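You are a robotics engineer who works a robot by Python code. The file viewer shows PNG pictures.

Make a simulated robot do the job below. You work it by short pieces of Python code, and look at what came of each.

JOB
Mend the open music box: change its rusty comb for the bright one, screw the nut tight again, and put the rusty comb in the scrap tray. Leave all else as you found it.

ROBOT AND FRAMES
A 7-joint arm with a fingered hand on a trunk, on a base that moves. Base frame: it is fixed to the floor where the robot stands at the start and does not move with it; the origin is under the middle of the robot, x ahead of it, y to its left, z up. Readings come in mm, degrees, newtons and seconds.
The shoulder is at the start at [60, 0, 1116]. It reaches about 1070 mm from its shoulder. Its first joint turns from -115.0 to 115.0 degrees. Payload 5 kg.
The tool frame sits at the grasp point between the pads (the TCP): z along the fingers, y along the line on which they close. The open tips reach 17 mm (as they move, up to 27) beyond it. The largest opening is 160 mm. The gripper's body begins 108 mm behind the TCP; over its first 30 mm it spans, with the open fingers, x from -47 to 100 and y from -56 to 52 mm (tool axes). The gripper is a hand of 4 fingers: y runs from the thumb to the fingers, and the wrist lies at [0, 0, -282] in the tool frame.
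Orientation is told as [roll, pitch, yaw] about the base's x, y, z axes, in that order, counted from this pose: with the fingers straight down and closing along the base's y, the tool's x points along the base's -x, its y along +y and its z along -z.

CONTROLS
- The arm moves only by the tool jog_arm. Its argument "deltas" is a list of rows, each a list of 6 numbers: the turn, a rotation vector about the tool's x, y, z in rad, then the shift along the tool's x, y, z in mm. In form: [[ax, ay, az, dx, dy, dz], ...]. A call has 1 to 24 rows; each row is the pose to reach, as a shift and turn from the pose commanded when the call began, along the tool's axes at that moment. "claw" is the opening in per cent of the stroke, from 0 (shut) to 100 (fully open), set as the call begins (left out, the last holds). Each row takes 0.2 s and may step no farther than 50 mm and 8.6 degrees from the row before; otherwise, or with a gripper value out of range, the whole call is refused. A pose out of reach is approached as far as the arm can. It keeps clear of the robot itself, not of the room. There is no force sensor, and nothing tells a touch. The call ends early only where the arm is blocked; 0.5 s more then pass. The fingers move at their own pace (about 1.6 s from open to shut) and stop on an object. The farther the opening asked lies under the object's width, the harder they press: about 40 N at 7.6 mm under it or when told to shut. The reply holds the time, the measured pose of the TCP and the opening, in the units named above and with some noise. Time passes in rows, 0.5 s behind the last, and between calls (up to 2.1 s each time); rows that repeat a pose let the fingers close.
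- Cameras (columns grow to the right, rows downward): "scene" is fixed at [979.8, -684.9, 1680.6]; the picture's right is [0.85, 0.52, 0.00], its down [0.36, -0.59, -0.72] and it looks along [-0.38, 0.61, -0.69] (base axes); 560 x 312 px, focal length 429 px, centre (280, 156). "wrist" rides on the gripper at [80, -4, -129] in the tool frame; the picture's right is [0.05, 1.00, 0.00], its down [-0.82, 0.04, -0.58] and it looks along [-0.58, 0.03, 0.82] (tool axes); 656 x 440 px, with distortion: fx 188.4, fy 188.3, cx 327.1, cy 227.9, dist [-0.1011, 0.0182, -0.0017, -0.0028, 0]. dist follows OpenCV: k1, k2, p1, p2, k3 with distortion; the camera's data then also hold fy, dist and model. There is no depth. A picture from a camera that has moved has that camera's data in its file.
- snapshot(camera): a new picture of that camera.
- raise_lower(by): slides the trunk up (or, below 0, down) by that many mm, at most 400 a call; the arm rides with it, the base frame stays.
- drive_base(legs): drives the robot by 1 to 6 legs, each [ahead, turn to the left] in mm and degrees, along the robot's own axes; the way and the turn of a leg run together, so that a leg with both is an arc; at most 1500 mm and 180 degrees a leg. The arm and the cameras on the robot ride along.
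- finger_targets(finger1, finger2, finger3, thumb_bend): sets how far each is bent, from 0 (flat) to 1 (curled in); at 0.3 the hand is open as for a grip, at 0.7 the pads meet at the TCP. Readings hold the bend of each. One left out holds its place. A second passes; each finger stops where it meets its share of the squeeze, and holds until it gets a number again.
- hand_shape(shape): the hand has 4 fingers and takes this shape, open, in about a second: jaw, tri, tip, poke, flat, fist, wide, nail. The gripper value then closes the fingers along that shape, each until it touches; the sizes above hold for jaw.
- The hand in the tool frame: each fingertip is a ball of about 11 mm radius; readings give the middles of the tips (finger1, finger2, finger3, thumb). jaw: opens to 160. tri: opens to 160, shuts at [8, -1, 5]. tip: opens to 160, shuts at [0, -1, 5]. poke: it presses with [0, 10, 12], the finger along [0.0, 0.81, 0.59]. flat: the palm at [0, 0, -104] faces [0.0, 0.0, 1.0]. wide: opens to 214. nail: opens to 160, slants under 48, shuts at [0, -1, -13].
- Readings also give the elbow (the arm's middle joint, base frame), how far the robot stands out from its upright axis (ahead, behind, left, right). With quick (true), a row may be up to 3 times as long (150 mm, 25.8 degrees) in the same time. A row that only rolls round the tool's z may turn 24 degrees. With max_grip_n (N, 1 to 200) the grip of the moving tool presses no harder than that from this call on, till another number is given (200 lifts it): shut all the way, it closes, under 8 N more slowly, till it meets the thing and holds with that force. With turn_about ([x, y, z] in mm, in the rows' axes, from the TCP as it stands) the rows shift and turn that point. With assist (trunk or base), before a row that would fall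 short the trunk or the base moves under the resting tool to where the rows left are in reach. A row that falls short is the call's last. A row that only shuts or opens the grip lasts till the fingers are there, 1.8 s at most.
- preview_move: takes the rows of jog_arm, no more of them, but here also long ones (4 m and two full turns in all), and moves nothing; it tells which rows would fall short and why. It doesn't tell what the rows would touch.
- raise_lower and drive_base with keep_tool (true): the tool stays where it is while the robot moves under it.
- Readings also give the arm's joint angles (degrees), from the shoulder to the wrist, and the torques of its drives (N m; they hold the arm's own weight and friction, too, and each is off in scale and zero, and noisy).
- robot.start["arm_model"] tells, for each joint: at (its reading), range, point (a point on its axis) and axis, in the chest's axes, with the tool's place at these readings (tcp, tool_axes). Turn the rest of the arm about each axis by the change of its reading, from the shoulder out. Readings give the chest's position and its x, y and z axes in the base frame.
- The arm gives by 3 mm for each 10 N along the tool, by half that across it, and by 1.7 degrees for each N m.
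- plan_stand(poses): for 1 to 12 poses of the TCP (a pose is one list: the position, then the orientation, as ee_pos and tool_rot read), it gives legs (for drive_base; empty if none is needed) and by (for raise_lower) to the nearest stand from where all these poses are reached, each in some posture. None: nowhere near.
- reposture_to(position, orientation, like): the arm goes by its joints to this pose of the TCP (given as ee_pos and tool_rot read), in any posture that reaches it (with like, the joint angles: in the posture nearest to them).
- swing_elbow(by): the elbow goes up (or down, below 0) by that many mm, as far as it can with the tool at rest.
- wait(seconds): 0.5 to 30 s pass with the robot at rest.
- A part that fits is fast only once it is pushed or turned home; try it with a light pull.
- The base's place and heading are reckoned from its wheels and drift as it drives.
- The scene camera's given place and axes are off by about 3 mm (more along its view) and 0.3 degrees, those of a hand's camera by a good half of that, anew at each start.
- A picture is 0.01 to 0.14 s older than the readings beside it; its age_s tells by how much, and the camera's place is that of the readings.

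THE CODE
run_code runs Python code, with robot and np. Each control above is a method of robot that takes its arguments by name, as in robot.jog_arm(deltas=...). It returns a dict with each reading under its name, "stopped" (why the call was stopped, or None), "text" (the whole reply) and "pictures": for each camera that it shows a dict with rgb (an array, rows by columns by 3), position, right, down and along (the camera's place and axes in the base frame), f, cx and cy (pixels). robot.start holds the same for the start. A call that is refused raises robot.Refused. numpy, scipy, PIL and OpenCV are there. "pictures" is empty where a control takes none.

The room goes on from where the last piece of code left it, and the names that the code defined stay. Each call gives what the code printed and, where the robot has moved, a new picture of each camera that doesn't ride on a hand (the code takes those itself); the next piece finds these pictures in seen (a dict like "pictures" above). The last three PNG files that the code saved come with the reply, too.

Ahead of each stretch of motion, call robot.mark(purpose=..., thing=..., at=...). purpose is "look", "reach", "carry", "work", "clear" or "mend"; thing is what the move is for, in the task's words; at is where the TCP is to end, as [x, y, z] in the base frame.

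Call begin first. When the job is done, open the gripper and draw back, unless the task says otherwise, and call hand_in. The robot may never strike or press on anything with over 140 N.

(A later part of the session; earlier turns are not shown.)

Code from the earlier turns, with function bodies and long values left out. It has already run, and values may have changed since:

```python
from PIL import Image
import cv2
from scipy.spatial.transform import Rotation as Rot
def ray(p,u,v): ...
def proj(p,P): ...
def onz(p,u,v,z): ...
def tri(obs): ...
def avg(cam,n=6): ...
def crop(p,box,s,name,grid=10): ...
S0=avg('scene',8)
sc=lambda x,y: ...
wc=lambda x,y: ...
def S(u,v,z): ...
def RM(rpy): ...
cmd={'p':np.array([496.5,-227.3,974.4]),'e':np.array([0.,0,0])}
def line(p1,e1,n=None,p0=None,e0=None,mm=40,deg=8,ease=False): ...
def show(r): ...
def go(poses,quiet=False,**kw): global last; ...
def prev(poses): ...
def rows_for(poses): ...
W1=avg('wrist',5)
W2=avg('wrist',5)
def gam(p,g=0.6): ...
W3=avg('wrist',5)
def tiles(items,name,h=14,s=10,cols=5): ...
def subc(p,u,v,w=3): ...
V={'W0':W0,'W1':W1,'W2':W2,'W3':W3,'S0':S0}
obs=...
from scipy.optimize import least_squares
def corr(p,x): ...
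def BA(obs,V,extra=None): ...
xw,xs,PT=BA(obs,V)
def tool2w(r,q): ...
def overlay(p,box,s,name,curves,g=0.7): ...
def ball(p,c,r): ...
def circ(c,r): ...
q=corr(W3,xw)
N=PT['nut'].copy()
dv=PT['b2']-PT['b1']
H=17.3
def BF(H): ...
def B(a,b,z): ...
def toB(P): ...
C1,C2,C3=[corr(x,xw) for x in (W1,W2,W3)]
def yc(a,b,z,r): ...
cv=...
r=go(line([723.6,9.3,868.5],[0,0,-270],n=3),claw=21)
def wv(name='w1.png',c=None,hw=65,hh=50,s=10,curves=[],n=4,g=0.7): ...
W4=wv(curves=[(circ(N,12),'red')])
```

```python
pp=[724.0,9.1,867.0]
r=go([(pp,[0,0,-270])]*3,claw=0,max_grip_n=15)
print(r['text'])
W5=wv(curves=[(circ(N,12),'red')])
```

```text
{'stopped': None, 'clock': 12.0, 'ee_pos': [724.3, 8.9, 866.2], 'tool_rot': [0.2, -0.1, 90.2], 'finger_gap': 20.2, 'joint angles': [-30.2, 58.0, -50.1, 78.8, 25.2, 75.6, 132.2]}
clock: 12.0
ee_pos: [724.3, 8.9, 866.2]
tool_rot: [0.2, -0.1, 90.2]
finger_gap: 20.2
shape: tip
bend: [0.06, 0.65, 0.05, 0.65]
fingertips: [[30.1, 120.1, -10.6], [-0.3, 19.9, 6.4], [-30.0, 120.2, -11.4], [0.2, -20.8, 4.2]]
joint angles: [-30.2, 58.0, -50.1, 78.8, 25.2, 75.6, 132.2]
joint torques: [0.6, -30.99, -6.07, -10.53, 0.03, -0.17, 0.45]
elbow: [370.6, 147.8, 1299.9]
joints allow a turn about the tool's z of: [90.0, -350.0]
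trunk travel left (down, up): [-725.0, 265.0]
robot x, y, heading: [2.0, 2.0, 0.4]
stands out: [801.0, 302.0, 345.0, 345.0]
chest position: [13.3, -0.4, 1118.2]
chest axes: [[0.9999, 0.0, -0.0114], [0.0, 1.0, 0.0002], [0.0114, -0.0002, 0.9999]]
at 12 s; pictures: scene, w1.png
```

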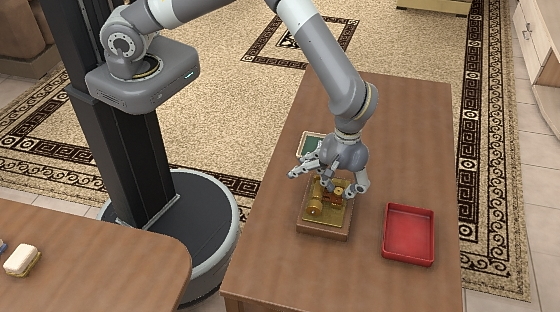

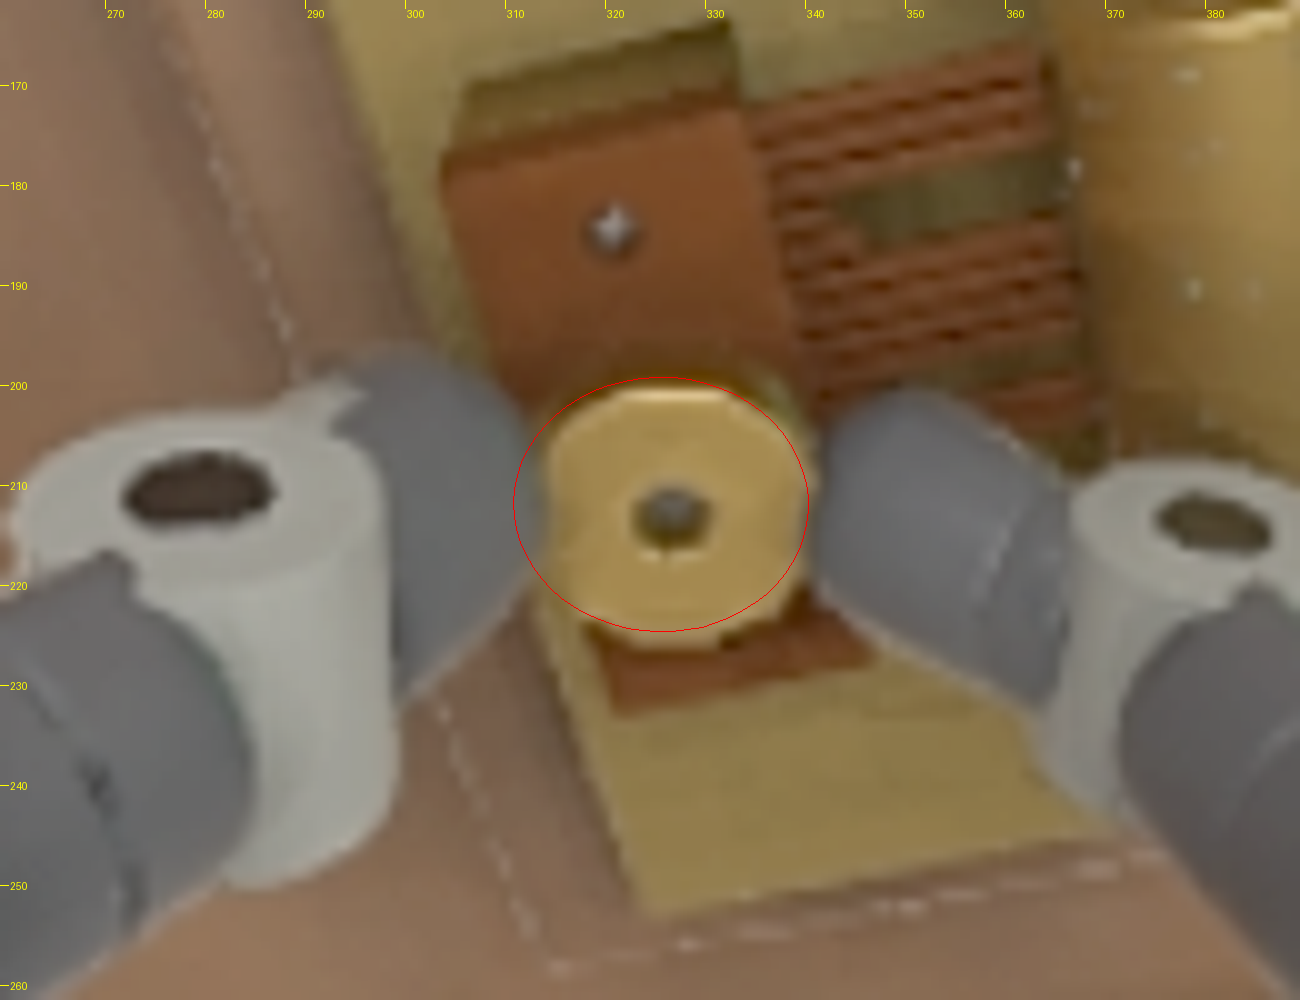

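```python
robot.mark(purpose='work',thing='nut',at=[723.5,9.2,867])
pp=[723.6,9.2,867.0]
r=go(line(pp,[0,0,-225],n=6))
print(r['fingertips'],r['joint torques'])
def boxcurves():
    return [(np.array([PT[k] for k in ('c1','c2','c3','c4','c1')]),'cyan'),(np.array([PT['pl1'],PT['pl2']]),'cyan'),(circ(N,12),'red'),(circ(PT['pA'],2),'lime'),(circ(PT['pB'],2),'lime')]
W6=wv(curves=boxcurves(),hw=85,hh=65,s=8)
```

```text
{'stopped': None, 'clock': 13.7, 'ee_pos': [724.0, 9.1, 865.4], 'tool_rot': [0.1, -0.1, 134.7], 'finger_gap': 18.5, 'joint angles': [-24.7, 53.4, -39.2, 79.0, 16.6, 70.3, 94.8]}
[[30.2, 97.7, 3.7], [-0.3, 19.9, 6.4], [-29.6, 99.3, 2.3], [0.2, -20.8, 4.2]] [2.16, -30.77, -5.44, -11.63, -0.72, -0.44, 0.29]
at 14 s; pictures: scene, w1.png
```

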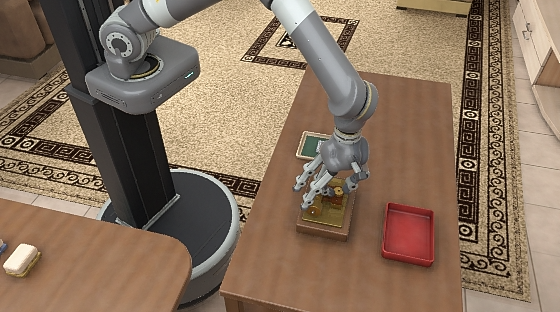

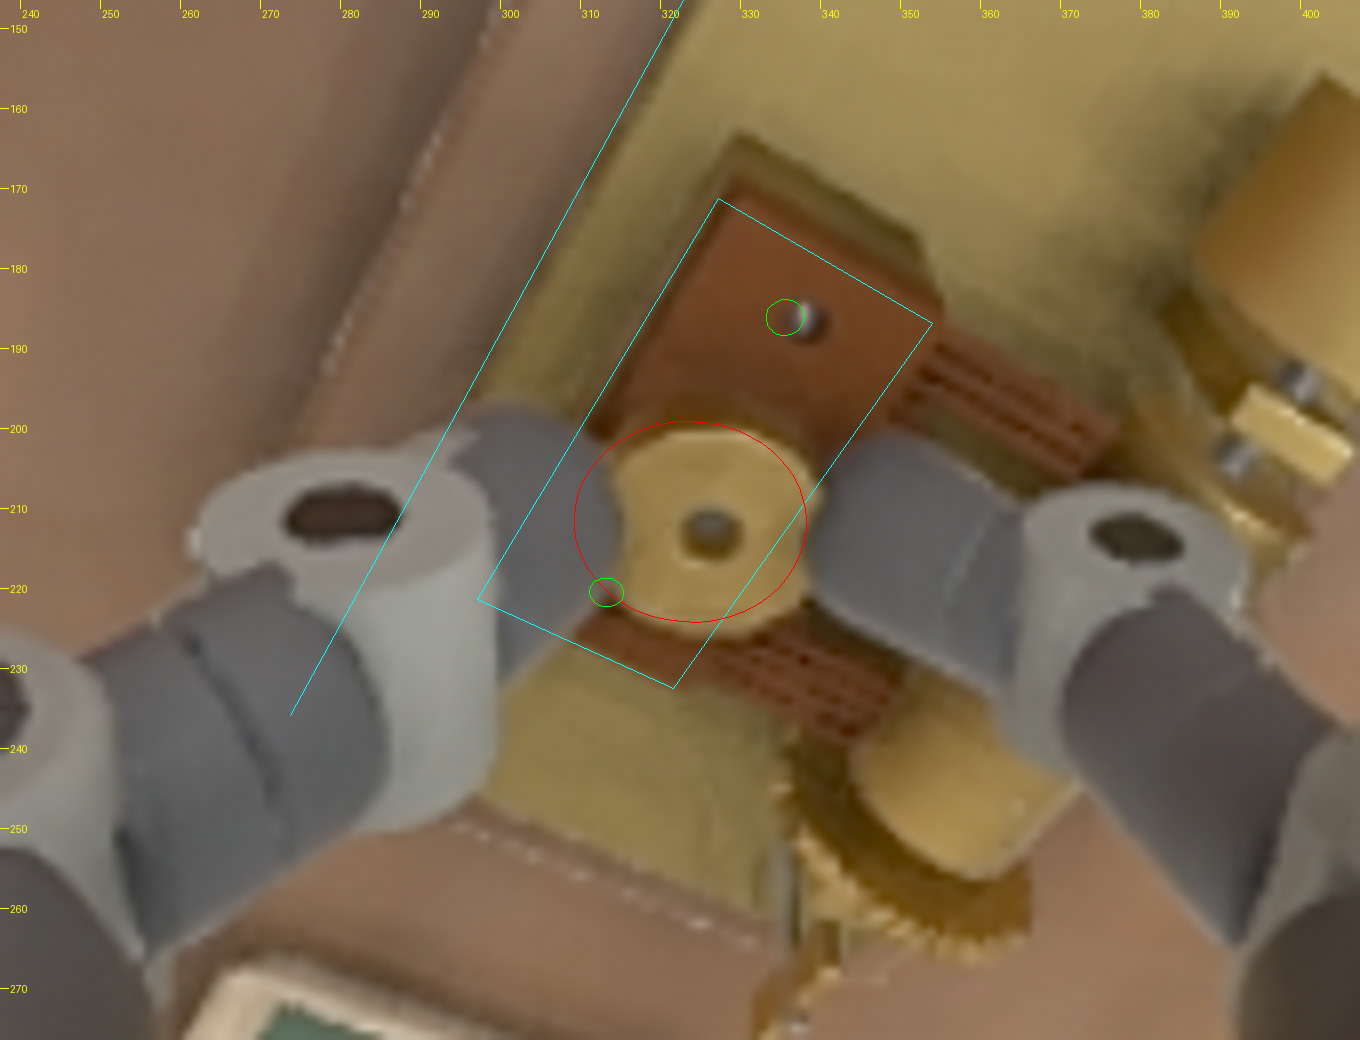

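```python
print(last['text'])
Image.fromarray(gam(W6,0.7)['rgb']).resize((1312,880),Image.BICUBIC).save('w0.png')
S1=avg('scene',6)
a=crop(S1,(280,140,390,245),7,'s0.png'); b=crop(S0,(280,140,390,245),7,'s1.png')
o=Image.new('RGB',(1540,735)); o.paste(a,(0,0)); o.paste(b,(770,0)); o.save('s0.png')
def shift(p,q,box):
    a=cv2.cvtColor(p['rgb'],cv2.COLOR_RGB2GRAY).astype(np.float32)[box[1]:box[3],box[0]:box[2]]
    b=cv2.cvtColor(q['rgb'],cv2.COLOR_RGB2GRAY).astype(np.float32)[box[1]:box[3],box[0]:box[2]]
    cc,M=cv2.findTransformECC(a,b,np.eye(2,3,dtype=np.float32),cv2.MOTION_TRANSLATION,(3,100,1e-6),None,3)
    return round(cc,3),M[:,2]
print(shift(S0,S1,(290,216,356,246)),shift(S0,S1,(378,198,440,270)))
```

```text
clock: 13.7
ee_pos: [724.0, 9.1, 865.4]
tool_rot: [0.1, -0.1, 134.7]
finger_gap: 18.5
shape: tip
bend: [0.25, 0.66, 0.22, 0.66]
fingertips: [[30.2, 97.7, 3.7], [-0.3, 19.9, 6.4], [-29.6, 99.3, 2.3], [0.2, -20.8, 4.2]]
joint angles: [-24.7, 53.4, -39.2, 79.0, 16.6, 70.3, 94.8]
joint torques: [2.16, -30.77, -5.44, -11.63, -0.72, -0.44, 0.29]
elbow: [370.4, 117.2, 1320.2]
joints allow a turn about the tool's z of: [130.0, -310.0]
trunk travel left (down, up): [-725.0, 265.0]
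robot x, y, heading: [2.0, 2.0, 0.4]
stands out: [809.0, 302.0, 345.0, 345.0]
chest position: [13.2, -0.2, 1118.3]
chest axes: [[0.9999, 0.0002, -0.0113], [-0.0002, 1.0, 0.0001], [0.0113, -0.0001, 0.9999]]
(0.944, array([0.06, 0.08], dtype=float32)) (0.991, array([-0.06, -0.03], dtype=float32))
at 14 s; pictures: w0.png, s1.png, s0.png
```

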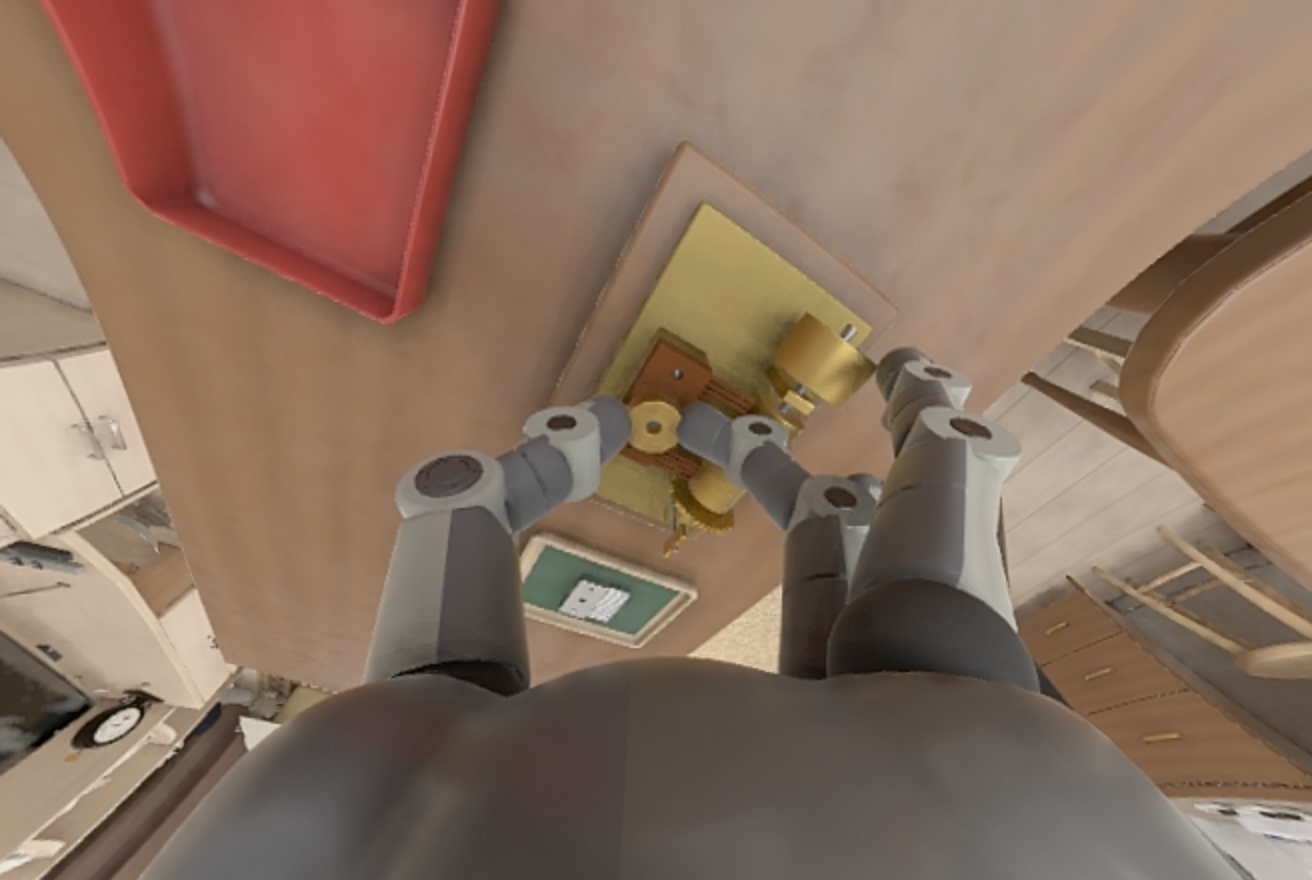

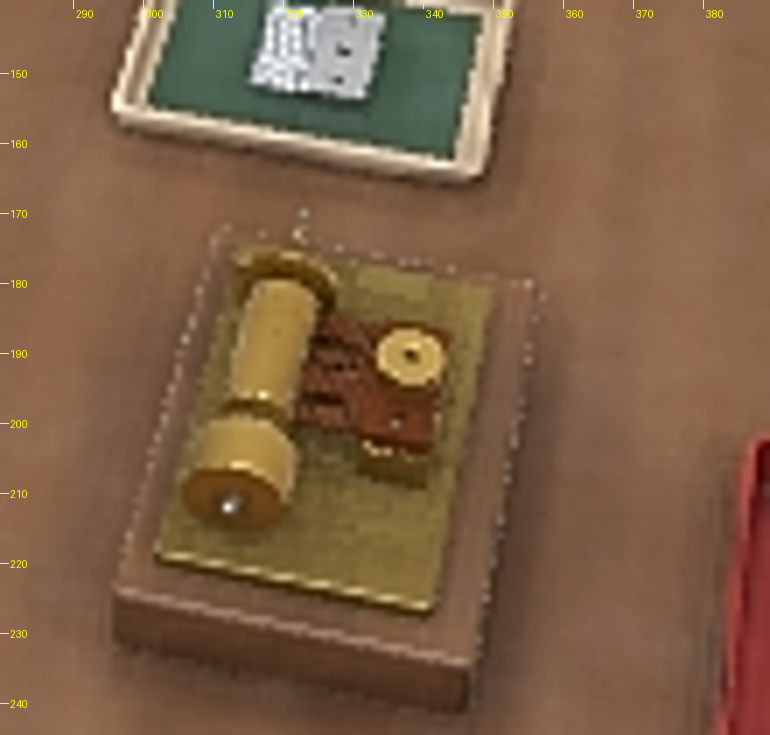

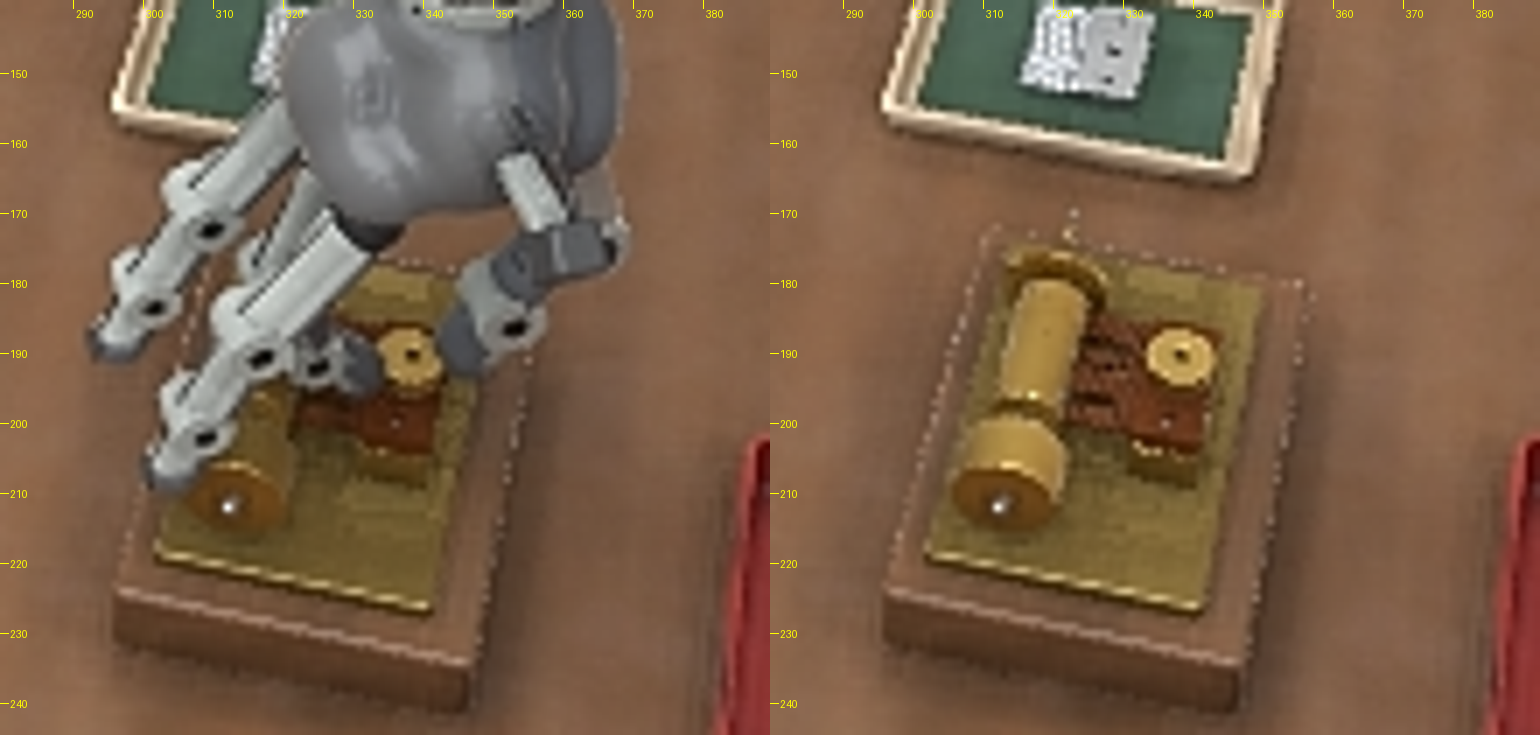

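```python
r=robot.finger_targets(finger1=0,finger3=0); last=r; print(r['text'])
W7=wv(curves=boxcurves(),hw=85,hh=65,s=8)
```

```text
clock: 14.6
ee_pos: [724.0, 9.1, 865.4]
tool_rot: [0.0, -0.2, 134.7]
finger_gap: 127.4
shape: fingers
bend: [0.08, 0.66, 0.07, 0.66]
fingertips: [[29.9, 118.9, -9.1], [-0.3, 19.9, 6.4], [-30.4, 119.5, -10.0], [0.2, -20.8, 4.2]]
joint angles: [-24.7, 53.4, -39.2, 79.0, 16.7, 70.3, 94.7]
joint torques: [2.63, -30.85, -5.11, -10.8, -0.75, -0.46, 0.31]
elbow: [369.0, 115.3, 1321.2]
trunk travel left (down, up): [-725.0, 265.0]
robot x, y, heading: [2.0, 2.0, 0.4]
stands out: [809.0, 302.0, 345.0, 345.0]
chest position: [13.3, -0.2, 1118.3]
chest axes: [[0.9999, 0.0, -0.0114], [0.0, 1.0, 0.0001], [0.0114, -0.0001, 0.9999]]
at 15 s; pictures: scene, w1.png
```

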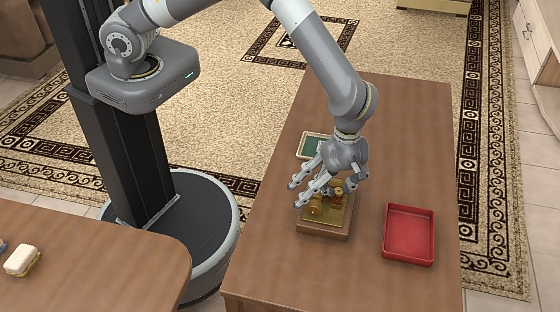

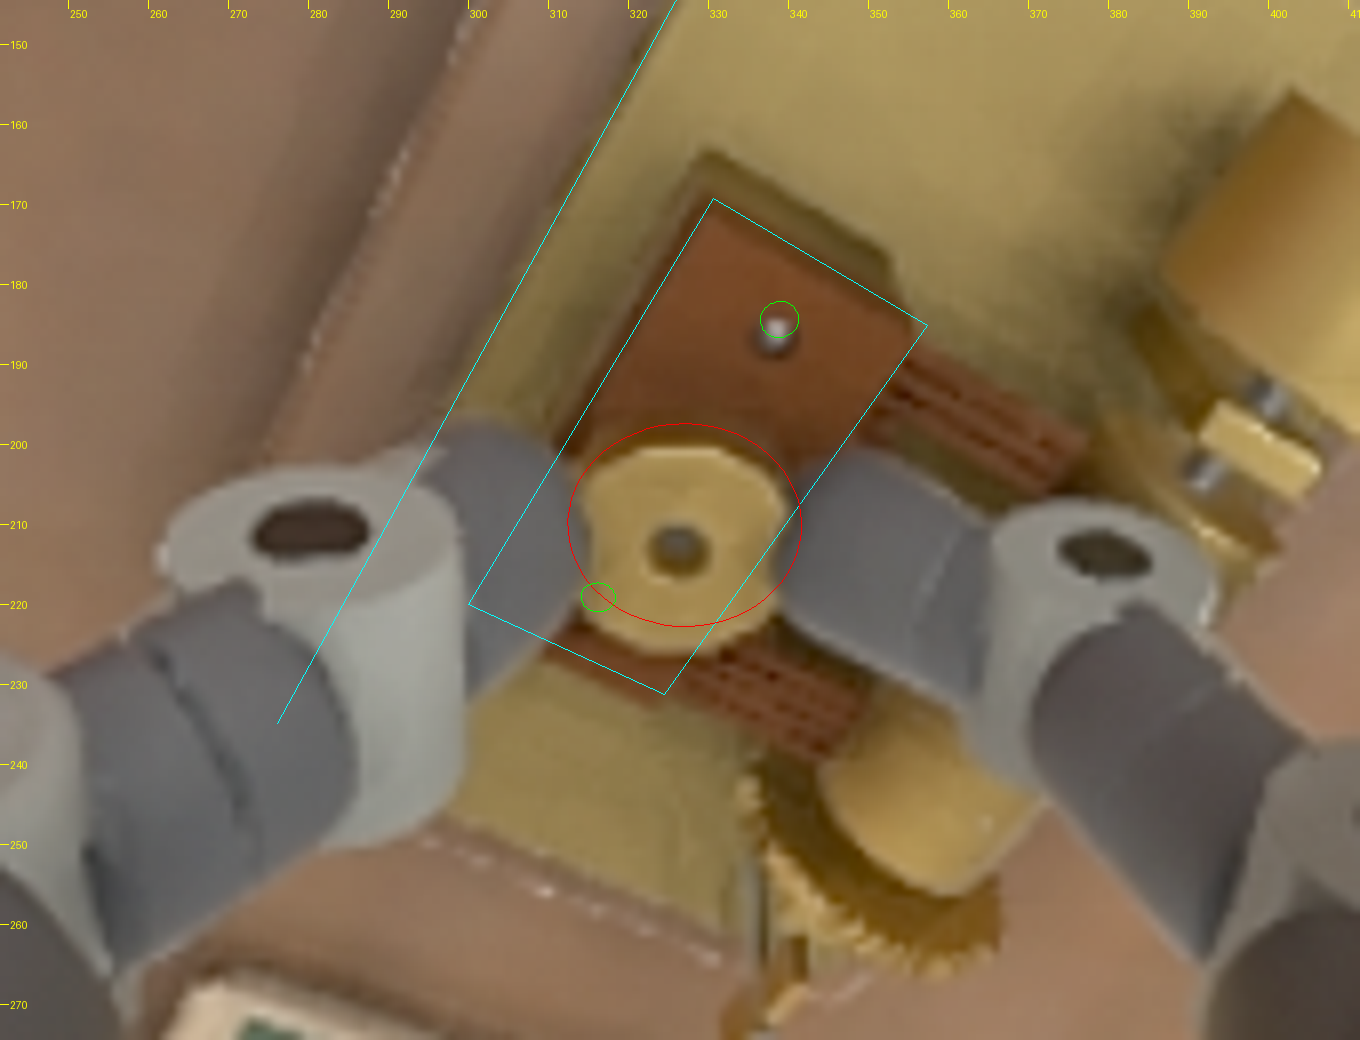

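```python
def camtool(p):
    r=p['r']; R=RM(r['tool_rot']); C=np.stack([p['right'],p['down'],p['along']],1)
    return R.T@(p['position']-np.array(r['ee_pos'])), R.T@C
ref=camtool(W3)
for n,p in [('W2',W2),('W3',W3),('W4',W4),('W5',W5),('W6',W6),('W7',W7)]:
    a,b=camtool(p); print(n,p['position'],a,np.degrees(Rot.from_matrix(b@ref[1].T).as_rotvec()))
for i in range(4):
    p=robot.snapshot(camera='wrist')['pictures']['wrist']; print(p['position'],p['along']*100,p['age_s'])
print(shift(W6,W7,(315,150,400,198)))
```

```text
W2 [ 801.6   40.2 1024.9] [  80.71   -5.95 -128.75] [-0.02 -0.07  0.22]
W3 [ 728.7  -67.9 1009.5] [  78.99   -5.39 -128.12] [ 0. -0.  0.]
W4 [728.9 -71.  995.4] [  80.3    -5.47 -127.96] [-0.05 -0.06  0.09]
W5 [728.8 -70.1 993.6] [  78.79   -3.78 -127.55] [-0.02  0.08  0.13]
W6 [782.7 -45.4 995.5] [  79.8    -3.16 -130.25] [-0.1  -0.03  0.03]
W7 [783.1 -42.9 995.3] [  78.08   -5.43 -130.17] [-0.05 -0.01  0.21]
[783.1 -42.9 995.3] [-42.8   39.05 -81.51] 0.107
[783.1 -42.9 995.3] [-42.8   39.05 -81.51] 0.107
[783.1 -42.9 995.3] [-42.8   39.05 -81.51] 0.107
[783.1 -42.9 995.3] [-42.8   39.05 -81.51] 0.107
(0.998, array([0.06, 0.01], dtype=float32))
at 15 s; pictures: none, as the robot has not moved
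```

```python
r=go(line(pp,[0,0,-90],n=9))
print(r['fingertips'],r['joint torques'])
W8=wv(curves=boxcurves(),hw=85,hh=65,s=8)
```

```text
{'stopped': None, 'clock': 16.9, 'ee_pos': [724.3, 2.2, 865.7], 'tool_rot': [0.2, -0.4, -90.5], 'finger_gap': 126.9, 'joint angles': [-4.4, 46.7, -6.4, 79.2, -11.7, 62.6, -19.4]}
[[29.9, 126.2, -16.1], [-0.1, 12.9, 5.1], [-29.6, 126.5, -15.3], [-0.4, -12.0, 1.2]] [-6.66, -30.99, 7.49, -12.24, 2.1, 0.92, 0.3]
at 17 s; pictures: scene, w1.png
```

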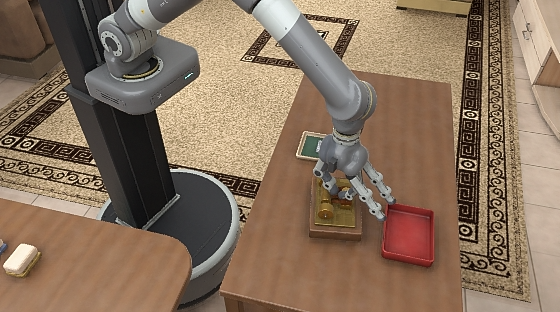

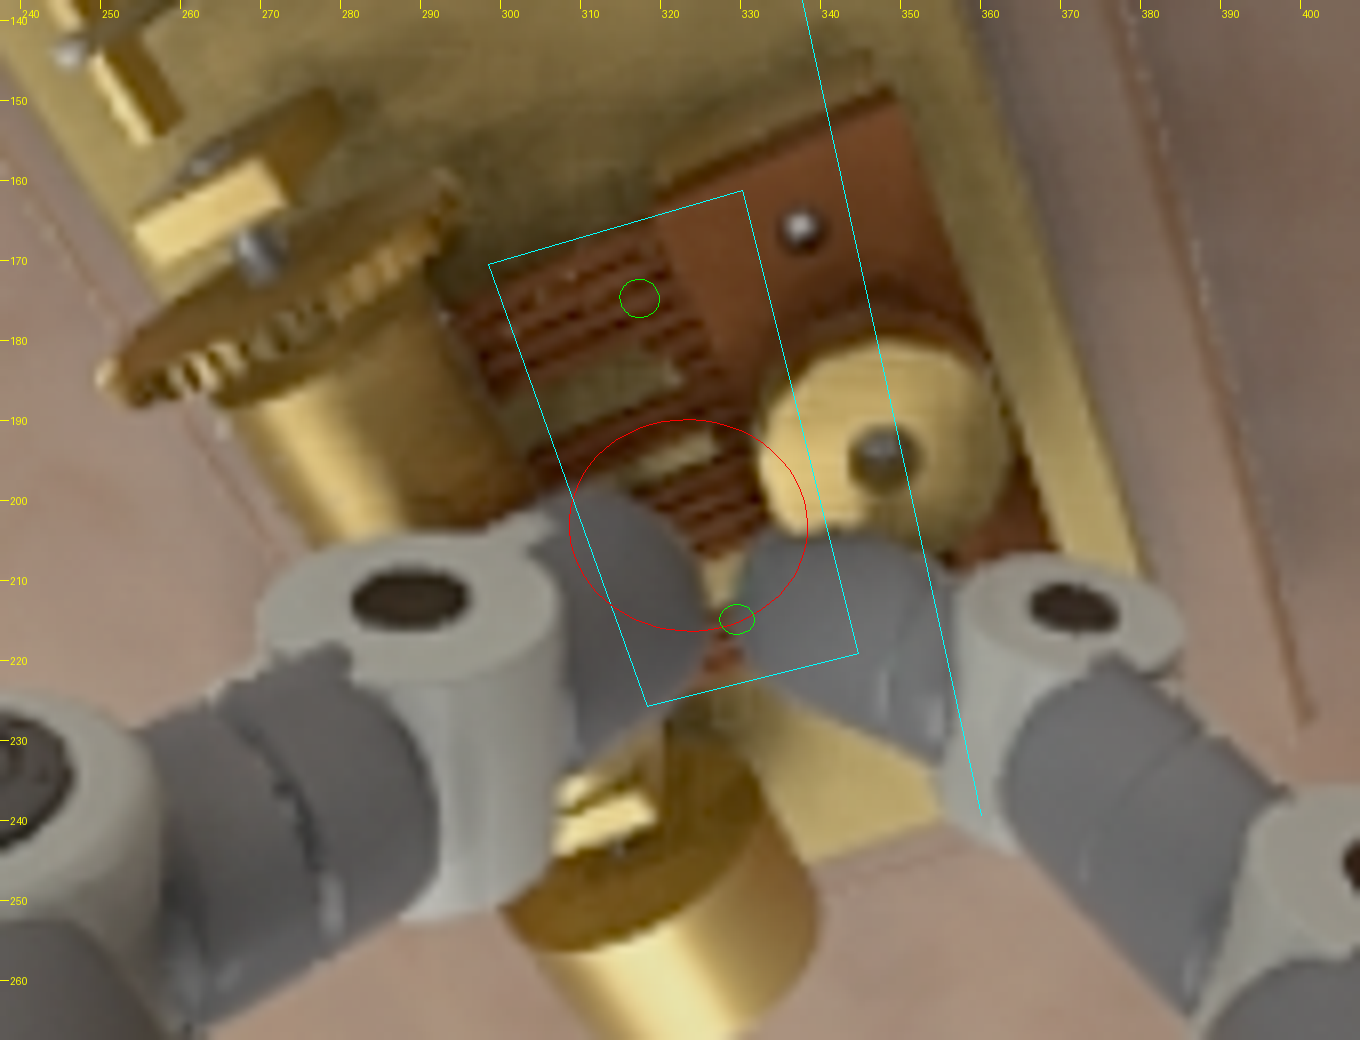

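```python
robot.mark(purpose='mend',thing='nut',at=[735,8,890])
r=go([([723.6,2,868],[0,0,-90]),([723.6,1,876],[0,0,-90]),([726,2,886],[0,0,-90]),([735,8,892],[0,0,-90])])
print(r['fingertips'],r['joint torques'])
W9=wv(c=[744,16,855],hw=85,hh=65,s=8)
S1=avg('scene',6)
a=crop(S1,(280,140,390,245),7,'s0.png'); b=crop(S0,(280,140,390,245),7,'s0.png')
o=Image.new('RGB',(1540,735)); o.paste(a,(0,0)); o.paste(b,(770,0)); o.save('s0.png')
```

```text
{'stopped': None, 'clock': 18.3, 'ee_pos': [734.0, 6.7, 891.3], 'tool_rot': [0.0, 0.0, -90.1], 'finger_gap': 127.3, 'joint angles': [-4.5, 46.5, -6.3, 75.8, -13.1, 67.4, -21.1]}
[[29.9, 126.2, -16.1], [0.0, 11.2, 4.1], [-29.6, 126.5, -15.3], [-0.4, -12.0, 1.2]] [0.88, -32.48, 1.47, -14.15, -0.04, -0.1, 0.4]
at 18 s; pictures: scene, w1.png, s0.png
```

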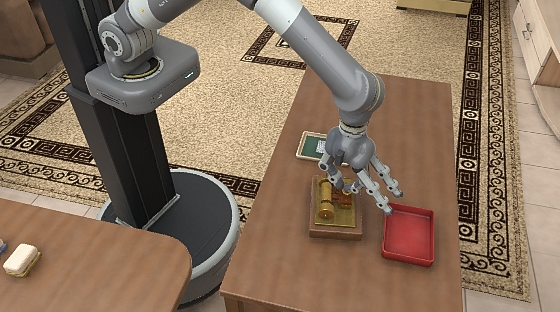

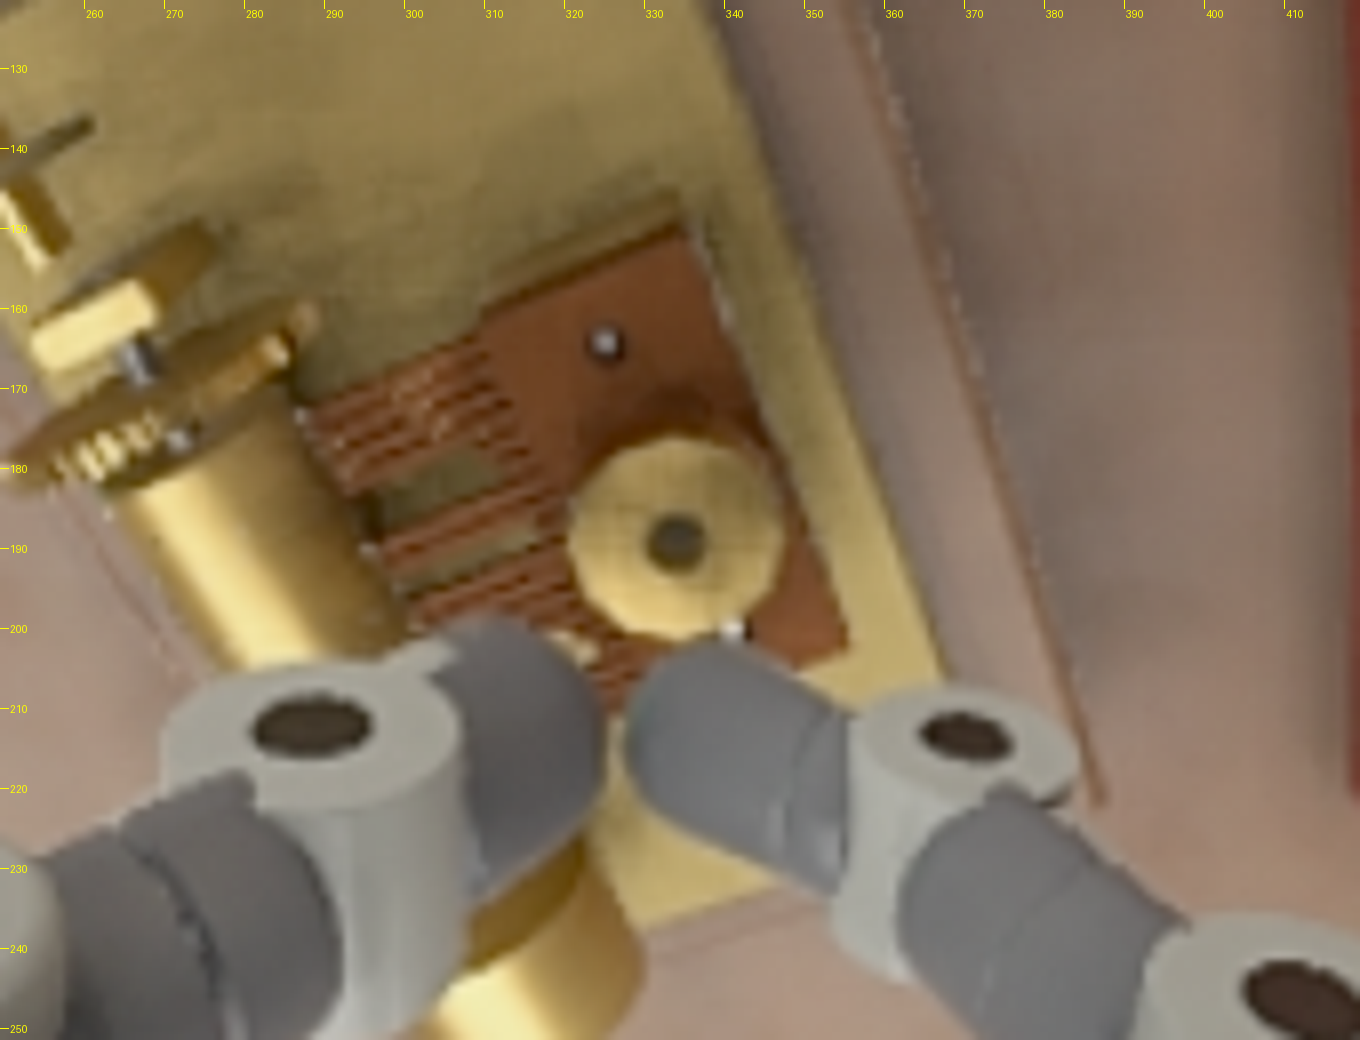

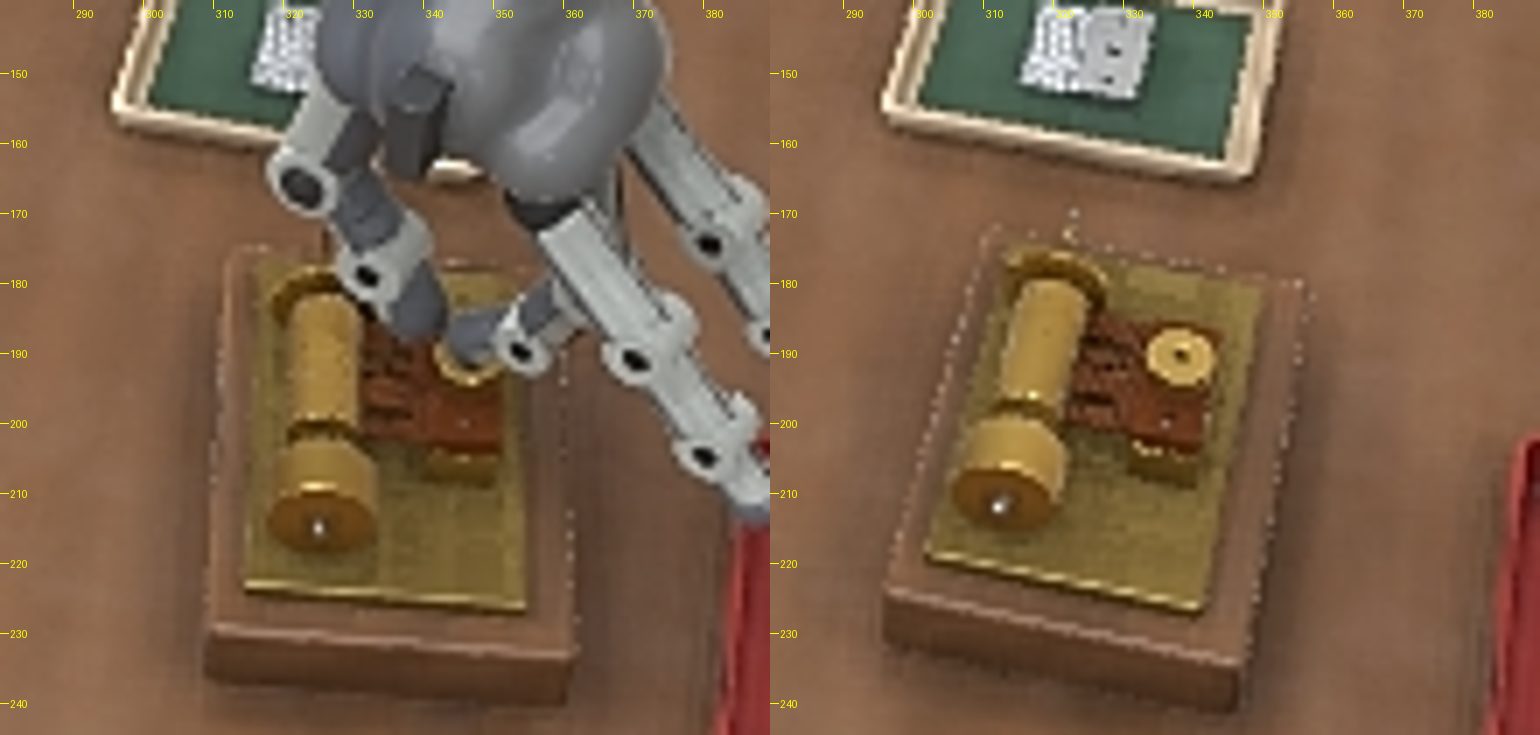

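```python
M={k:toB(PT[k]) for k in PT}
for k in ('c1','c2','c3','c4','pA','pB','pl1','pl2','pl3','nut'): print(k,M[k])
M.update(c1=np.array([12.9,27.7,848.4]),c2=np.array([12.9,-27.7,848.4]),c3=np.array([-12.9,-27.7,848.4]),c4=np.array([-12.9,27.7,848.4]),pA=np.array([0,19.8,847.6]),pB=np.array([0,-19.8,847.6]))
M['pl3']=np.array([-74.8,-78.5,820.8])
def pnp(p,pts,model=None,sz=1.0,x0=None,verbose=True):
    model=model or M; q=corr(p,xw)
    def f(x):
        r=[(proj(q,np.array([x[0],x[1],x[2]])+BF(x[3])@model[k])[0]-uv)/0.3 for k,uv in pts.items()]
        return np.r_[np.concatenate(r),x[2]/sz]
    s=least_squares(f,x0 if x0 is not None else [N[0],N[1],0,H])
    if verbose: print('pnp',s.x,np.round(s.fun[:-1]*0.3,1))
    return q,s.x
def nutfit(p,q,x,u,v):
    o,d=ray(q,u,v); t=((x[0]-o[0])*d[0]+(x[1]-o[1])*d[1])/(d[0]**2+d[1]**2); P=o+t*d
    return P[2]-x[2],np.hypot(P[0]-x[0],P[1]-x[1])
q,x=pnp(W9,dict(c1=(335.5,150.7),c2=(355.8,203.2),c4=(309.7,161.7),pA=(325.2,164.4),pB=(341,200.3),pl3=(329.3,237.3)))
print(nutfit(W9,q,x,334,188.7))
def unwarp(q,x,z,R=20,s=16,g=0.7):
    a,b=np.meshgrid(np.linspace(-R,R,2*R*s),np.linspace(R,-R,2*R*s))
    P=np.stack([a.ravel(),b.ravel(),np.full(a.size,z)],1)@BF(x[3]).T+x[:3]
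    uv=proj(q,P).astype(np.float32).reshape(a.shape+(2,))
    return cv2.remap(gam(q,g)['rgb'],uv[...,0],uv[...,1],cv2.INTER_CUBIC)
ims=[unwarp(C2,np.array([N[0],N[1],0,H]),861.3,16),unwarp(C3,np.array([N[0],N[1],0,H]),861.3,16)]
q7,x7=pnp(W7,dict(c2=(329.3,170.5),c3=(354.7,186.7),pB=(338.4,186.2),c4=(323.5,233)))
print(nutfit(W7,q7,x7,326.3,213.2))
ims+=[unwarp(q7,x7,861.8,16),unwarp(q,x,862,16)]
Image.fromarray(np.vstack([np.hstack(ims[:2]),np.hstack(ims[2:])])).save('t0.png')
```

```text
c1 [ 12.89  27.91 848.44]
c2 [ 12.79 -27.49 848.14]
c3 [-12.85 -27.71 849.32]
c4 [-13.25  27.36 848.69]
pA [  0.09  19.8  847.71]
pB [  0.17 -19.8  847.4 ]
pl1 [ 23.13  78.91 820.81]
pl2 [ 23.44 -78.44 820.78]
pl3 [-74.77 -78.78 817.8 ]
nut [  0.     0.   861.26]
pnp [745.72  14.4  -13.43  36.35] [-3.2  1.   4.1 -7.2  0.7  4.7  0.4  1.2  4.9 -4.3 -8.7  6.6]
(np.float64(865.7598697797378), np.float64(2.869053682832274))
pnp [722.88  10.96   0.15  17.72] [-0.2  0.6  1.1 -0.3 -0.7  0.1 -0.2 -0.5]
(np.float64(862.6158682693966), np.float64(0.41082447526038557))
at 18 s; pictures: t0.png
```

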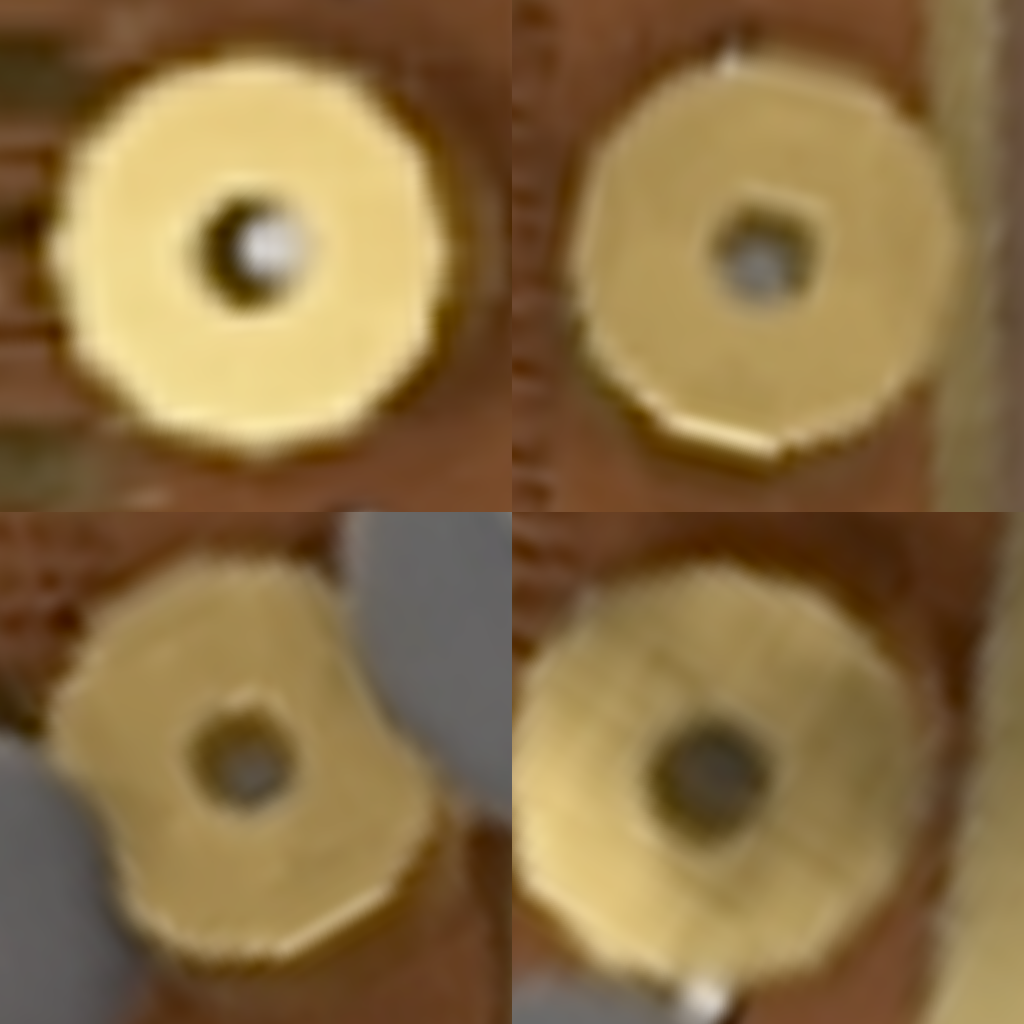

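```python
q,x=pnp(W9,dict(c1=(335.5,150.7),c2=(355.8,203.2),c4=(309.7,161.7),pA=(325.2,164.4),pB=(341,200.3)))
print(nutfit(W9,q,x,334,188.7))
q8,x8=pnp(W8,dict(c1=(349.7,150.7),c4=(318.7,162.5),pA=(337.5,165.8)))
print(nutfit(W8,q8,x8,347.8,194.7))
Sc=corr(S1,xs); S0c=corr(S0,xs)
print([onz(Sc,u,v,820.8) for u,v in [(314.2,222.8),(354.6,225.7)]],[onz(S0c,u,v,820.8) for u,v in [(301.5,218.5),(341.5,226)]])
ims=[unwarp(q,x,862.5,16),unwarp(q8,x8,862.5,16)]
Image.fromarray(np.hstack(ims)).save('t0.png')
Image.fromarray(gam(W9,0.7)['rgb']).resize((1312,880),Image.BICUBIC).save('w0.png')
```

```text
pnp [742.52  17.97   0.84  25.61] [ 0.3  0.1 -0.3 -0.4 -0.5  0.4  0.6 -0.1 -0.  -0. ]
(np.float64(860.6345493464959), np.float64(0.17557522354549507))
pnp [741.07  17.86  -0.67  23.72] [ 0.3 -0.1 -0.2  0.1 -0.1  0. ]
(np.float64(862.0375486081925), np.float64(0.8943696177765628))
[array([707.91, -85.68, 820.8 ]), array([797.  , -40.88, 820.8 ])] [array([674.44, -90.7 , 820.8 ]), array([769.9 , -58.77, 820.8 ])]
at 18 s; pictures: t0.png, w0.png
```

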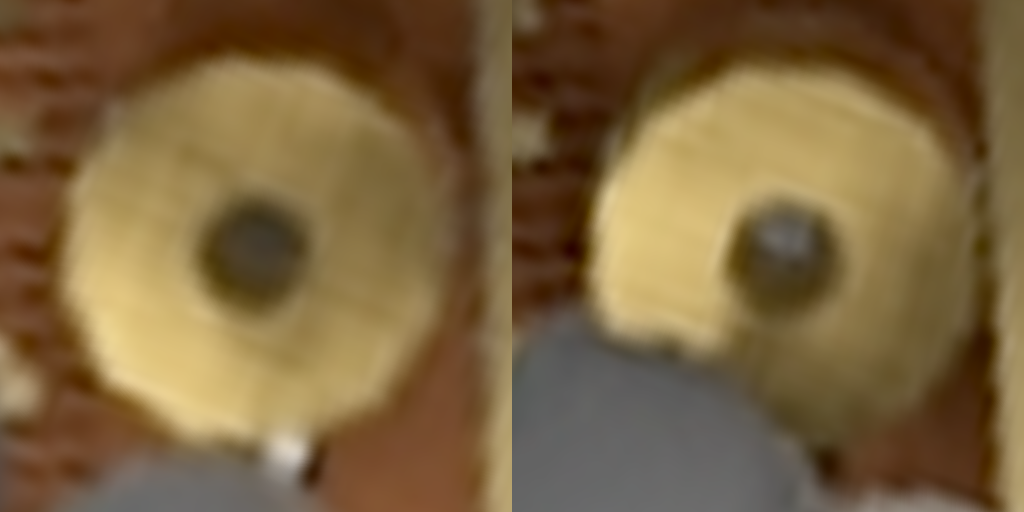

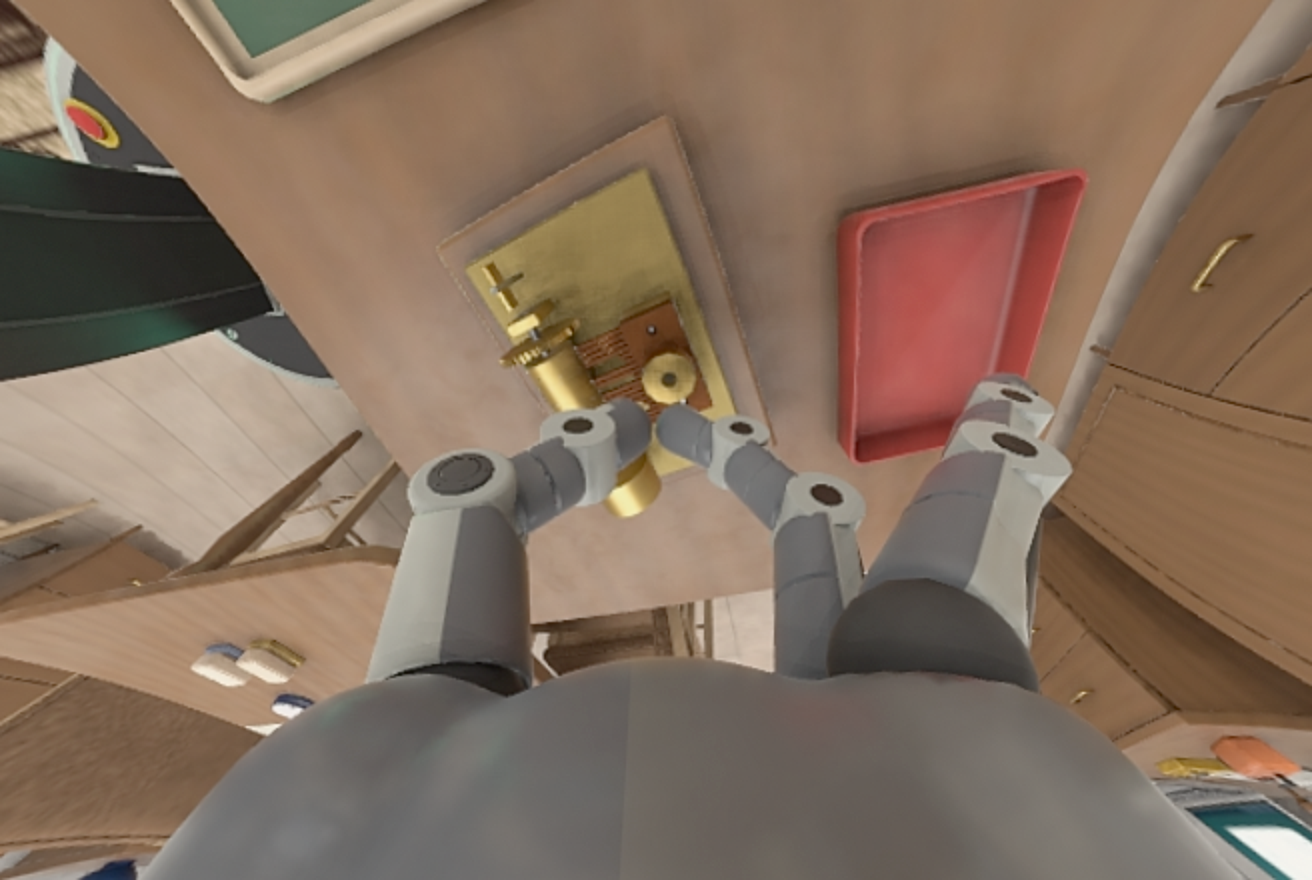

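```python
N=np.array([742.3,18.0,861.9]); H=25.5
robot.mark(purpose='mend',thing='nut',at=[742.3,18,866.5])
def smooth(p1,e1,n,p0=None,e0=None,ramp=2):
    p0=cmd['p'] if p0 is None else np.array(p0,float); e0=cmd['e'] if e0 is None else np.array(e0,float)
    w=np.array([min(1,(i+1)/(ramp+1),(n-i)/(ramp+1)) for i in range(n)]); t=np.cumsum(w)/w.sum()
    return [(p0+(np.array(p1)-p0)*s,e0+(np.array(e1,float)-e0)*s) for s in t]
r=go(smooth([742.3,18,884],[0,0,-155],10,ramp=1),claw=21)
print(r['shape'],r['fingertips'],r['joint torques'])
def mcurves(x=None):
    x=np.array([N[0],N[1],0,H]) if x is None else x
    T=lambda k: x[:3]+BF(x[3])@M[k]
    return [(np.array([T(k) for k in ('c1','c2','c3','c4','c1')]),'cyan'),(np.array([T('pl1'),T('pl2')]),'cyan'),(circ([x[0],x[1],N[2]+x[2]],12),'red'),(circ(T('pA'),2),'lime'),(circ(T('pB'),2),'lime')]
W10=wv(curves=mcurves())
```

```text
{'stopped': None, 'clock': 20.8, 'ee_pos': [741.9, 18.0, 883.6], 'tool_rot': [0.0, 0.0, -155.0], 'finger_gap': 33.6, 'joint angles': [-14.1, 49.8, -21.0, 73.7, -0.6, 69.6, 36.4]}
tip [[30.2, 124.7, -15.1], [0.1, 27.2, 5.9], [-30.0, 124.9, -15.1], [-0.4, -29.0, 3.6]] [1.55, -32.08, -0.83, -13.41, -0.2, -0.06, 0.39]
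at 21 s; pictures: scene, w1.png
```

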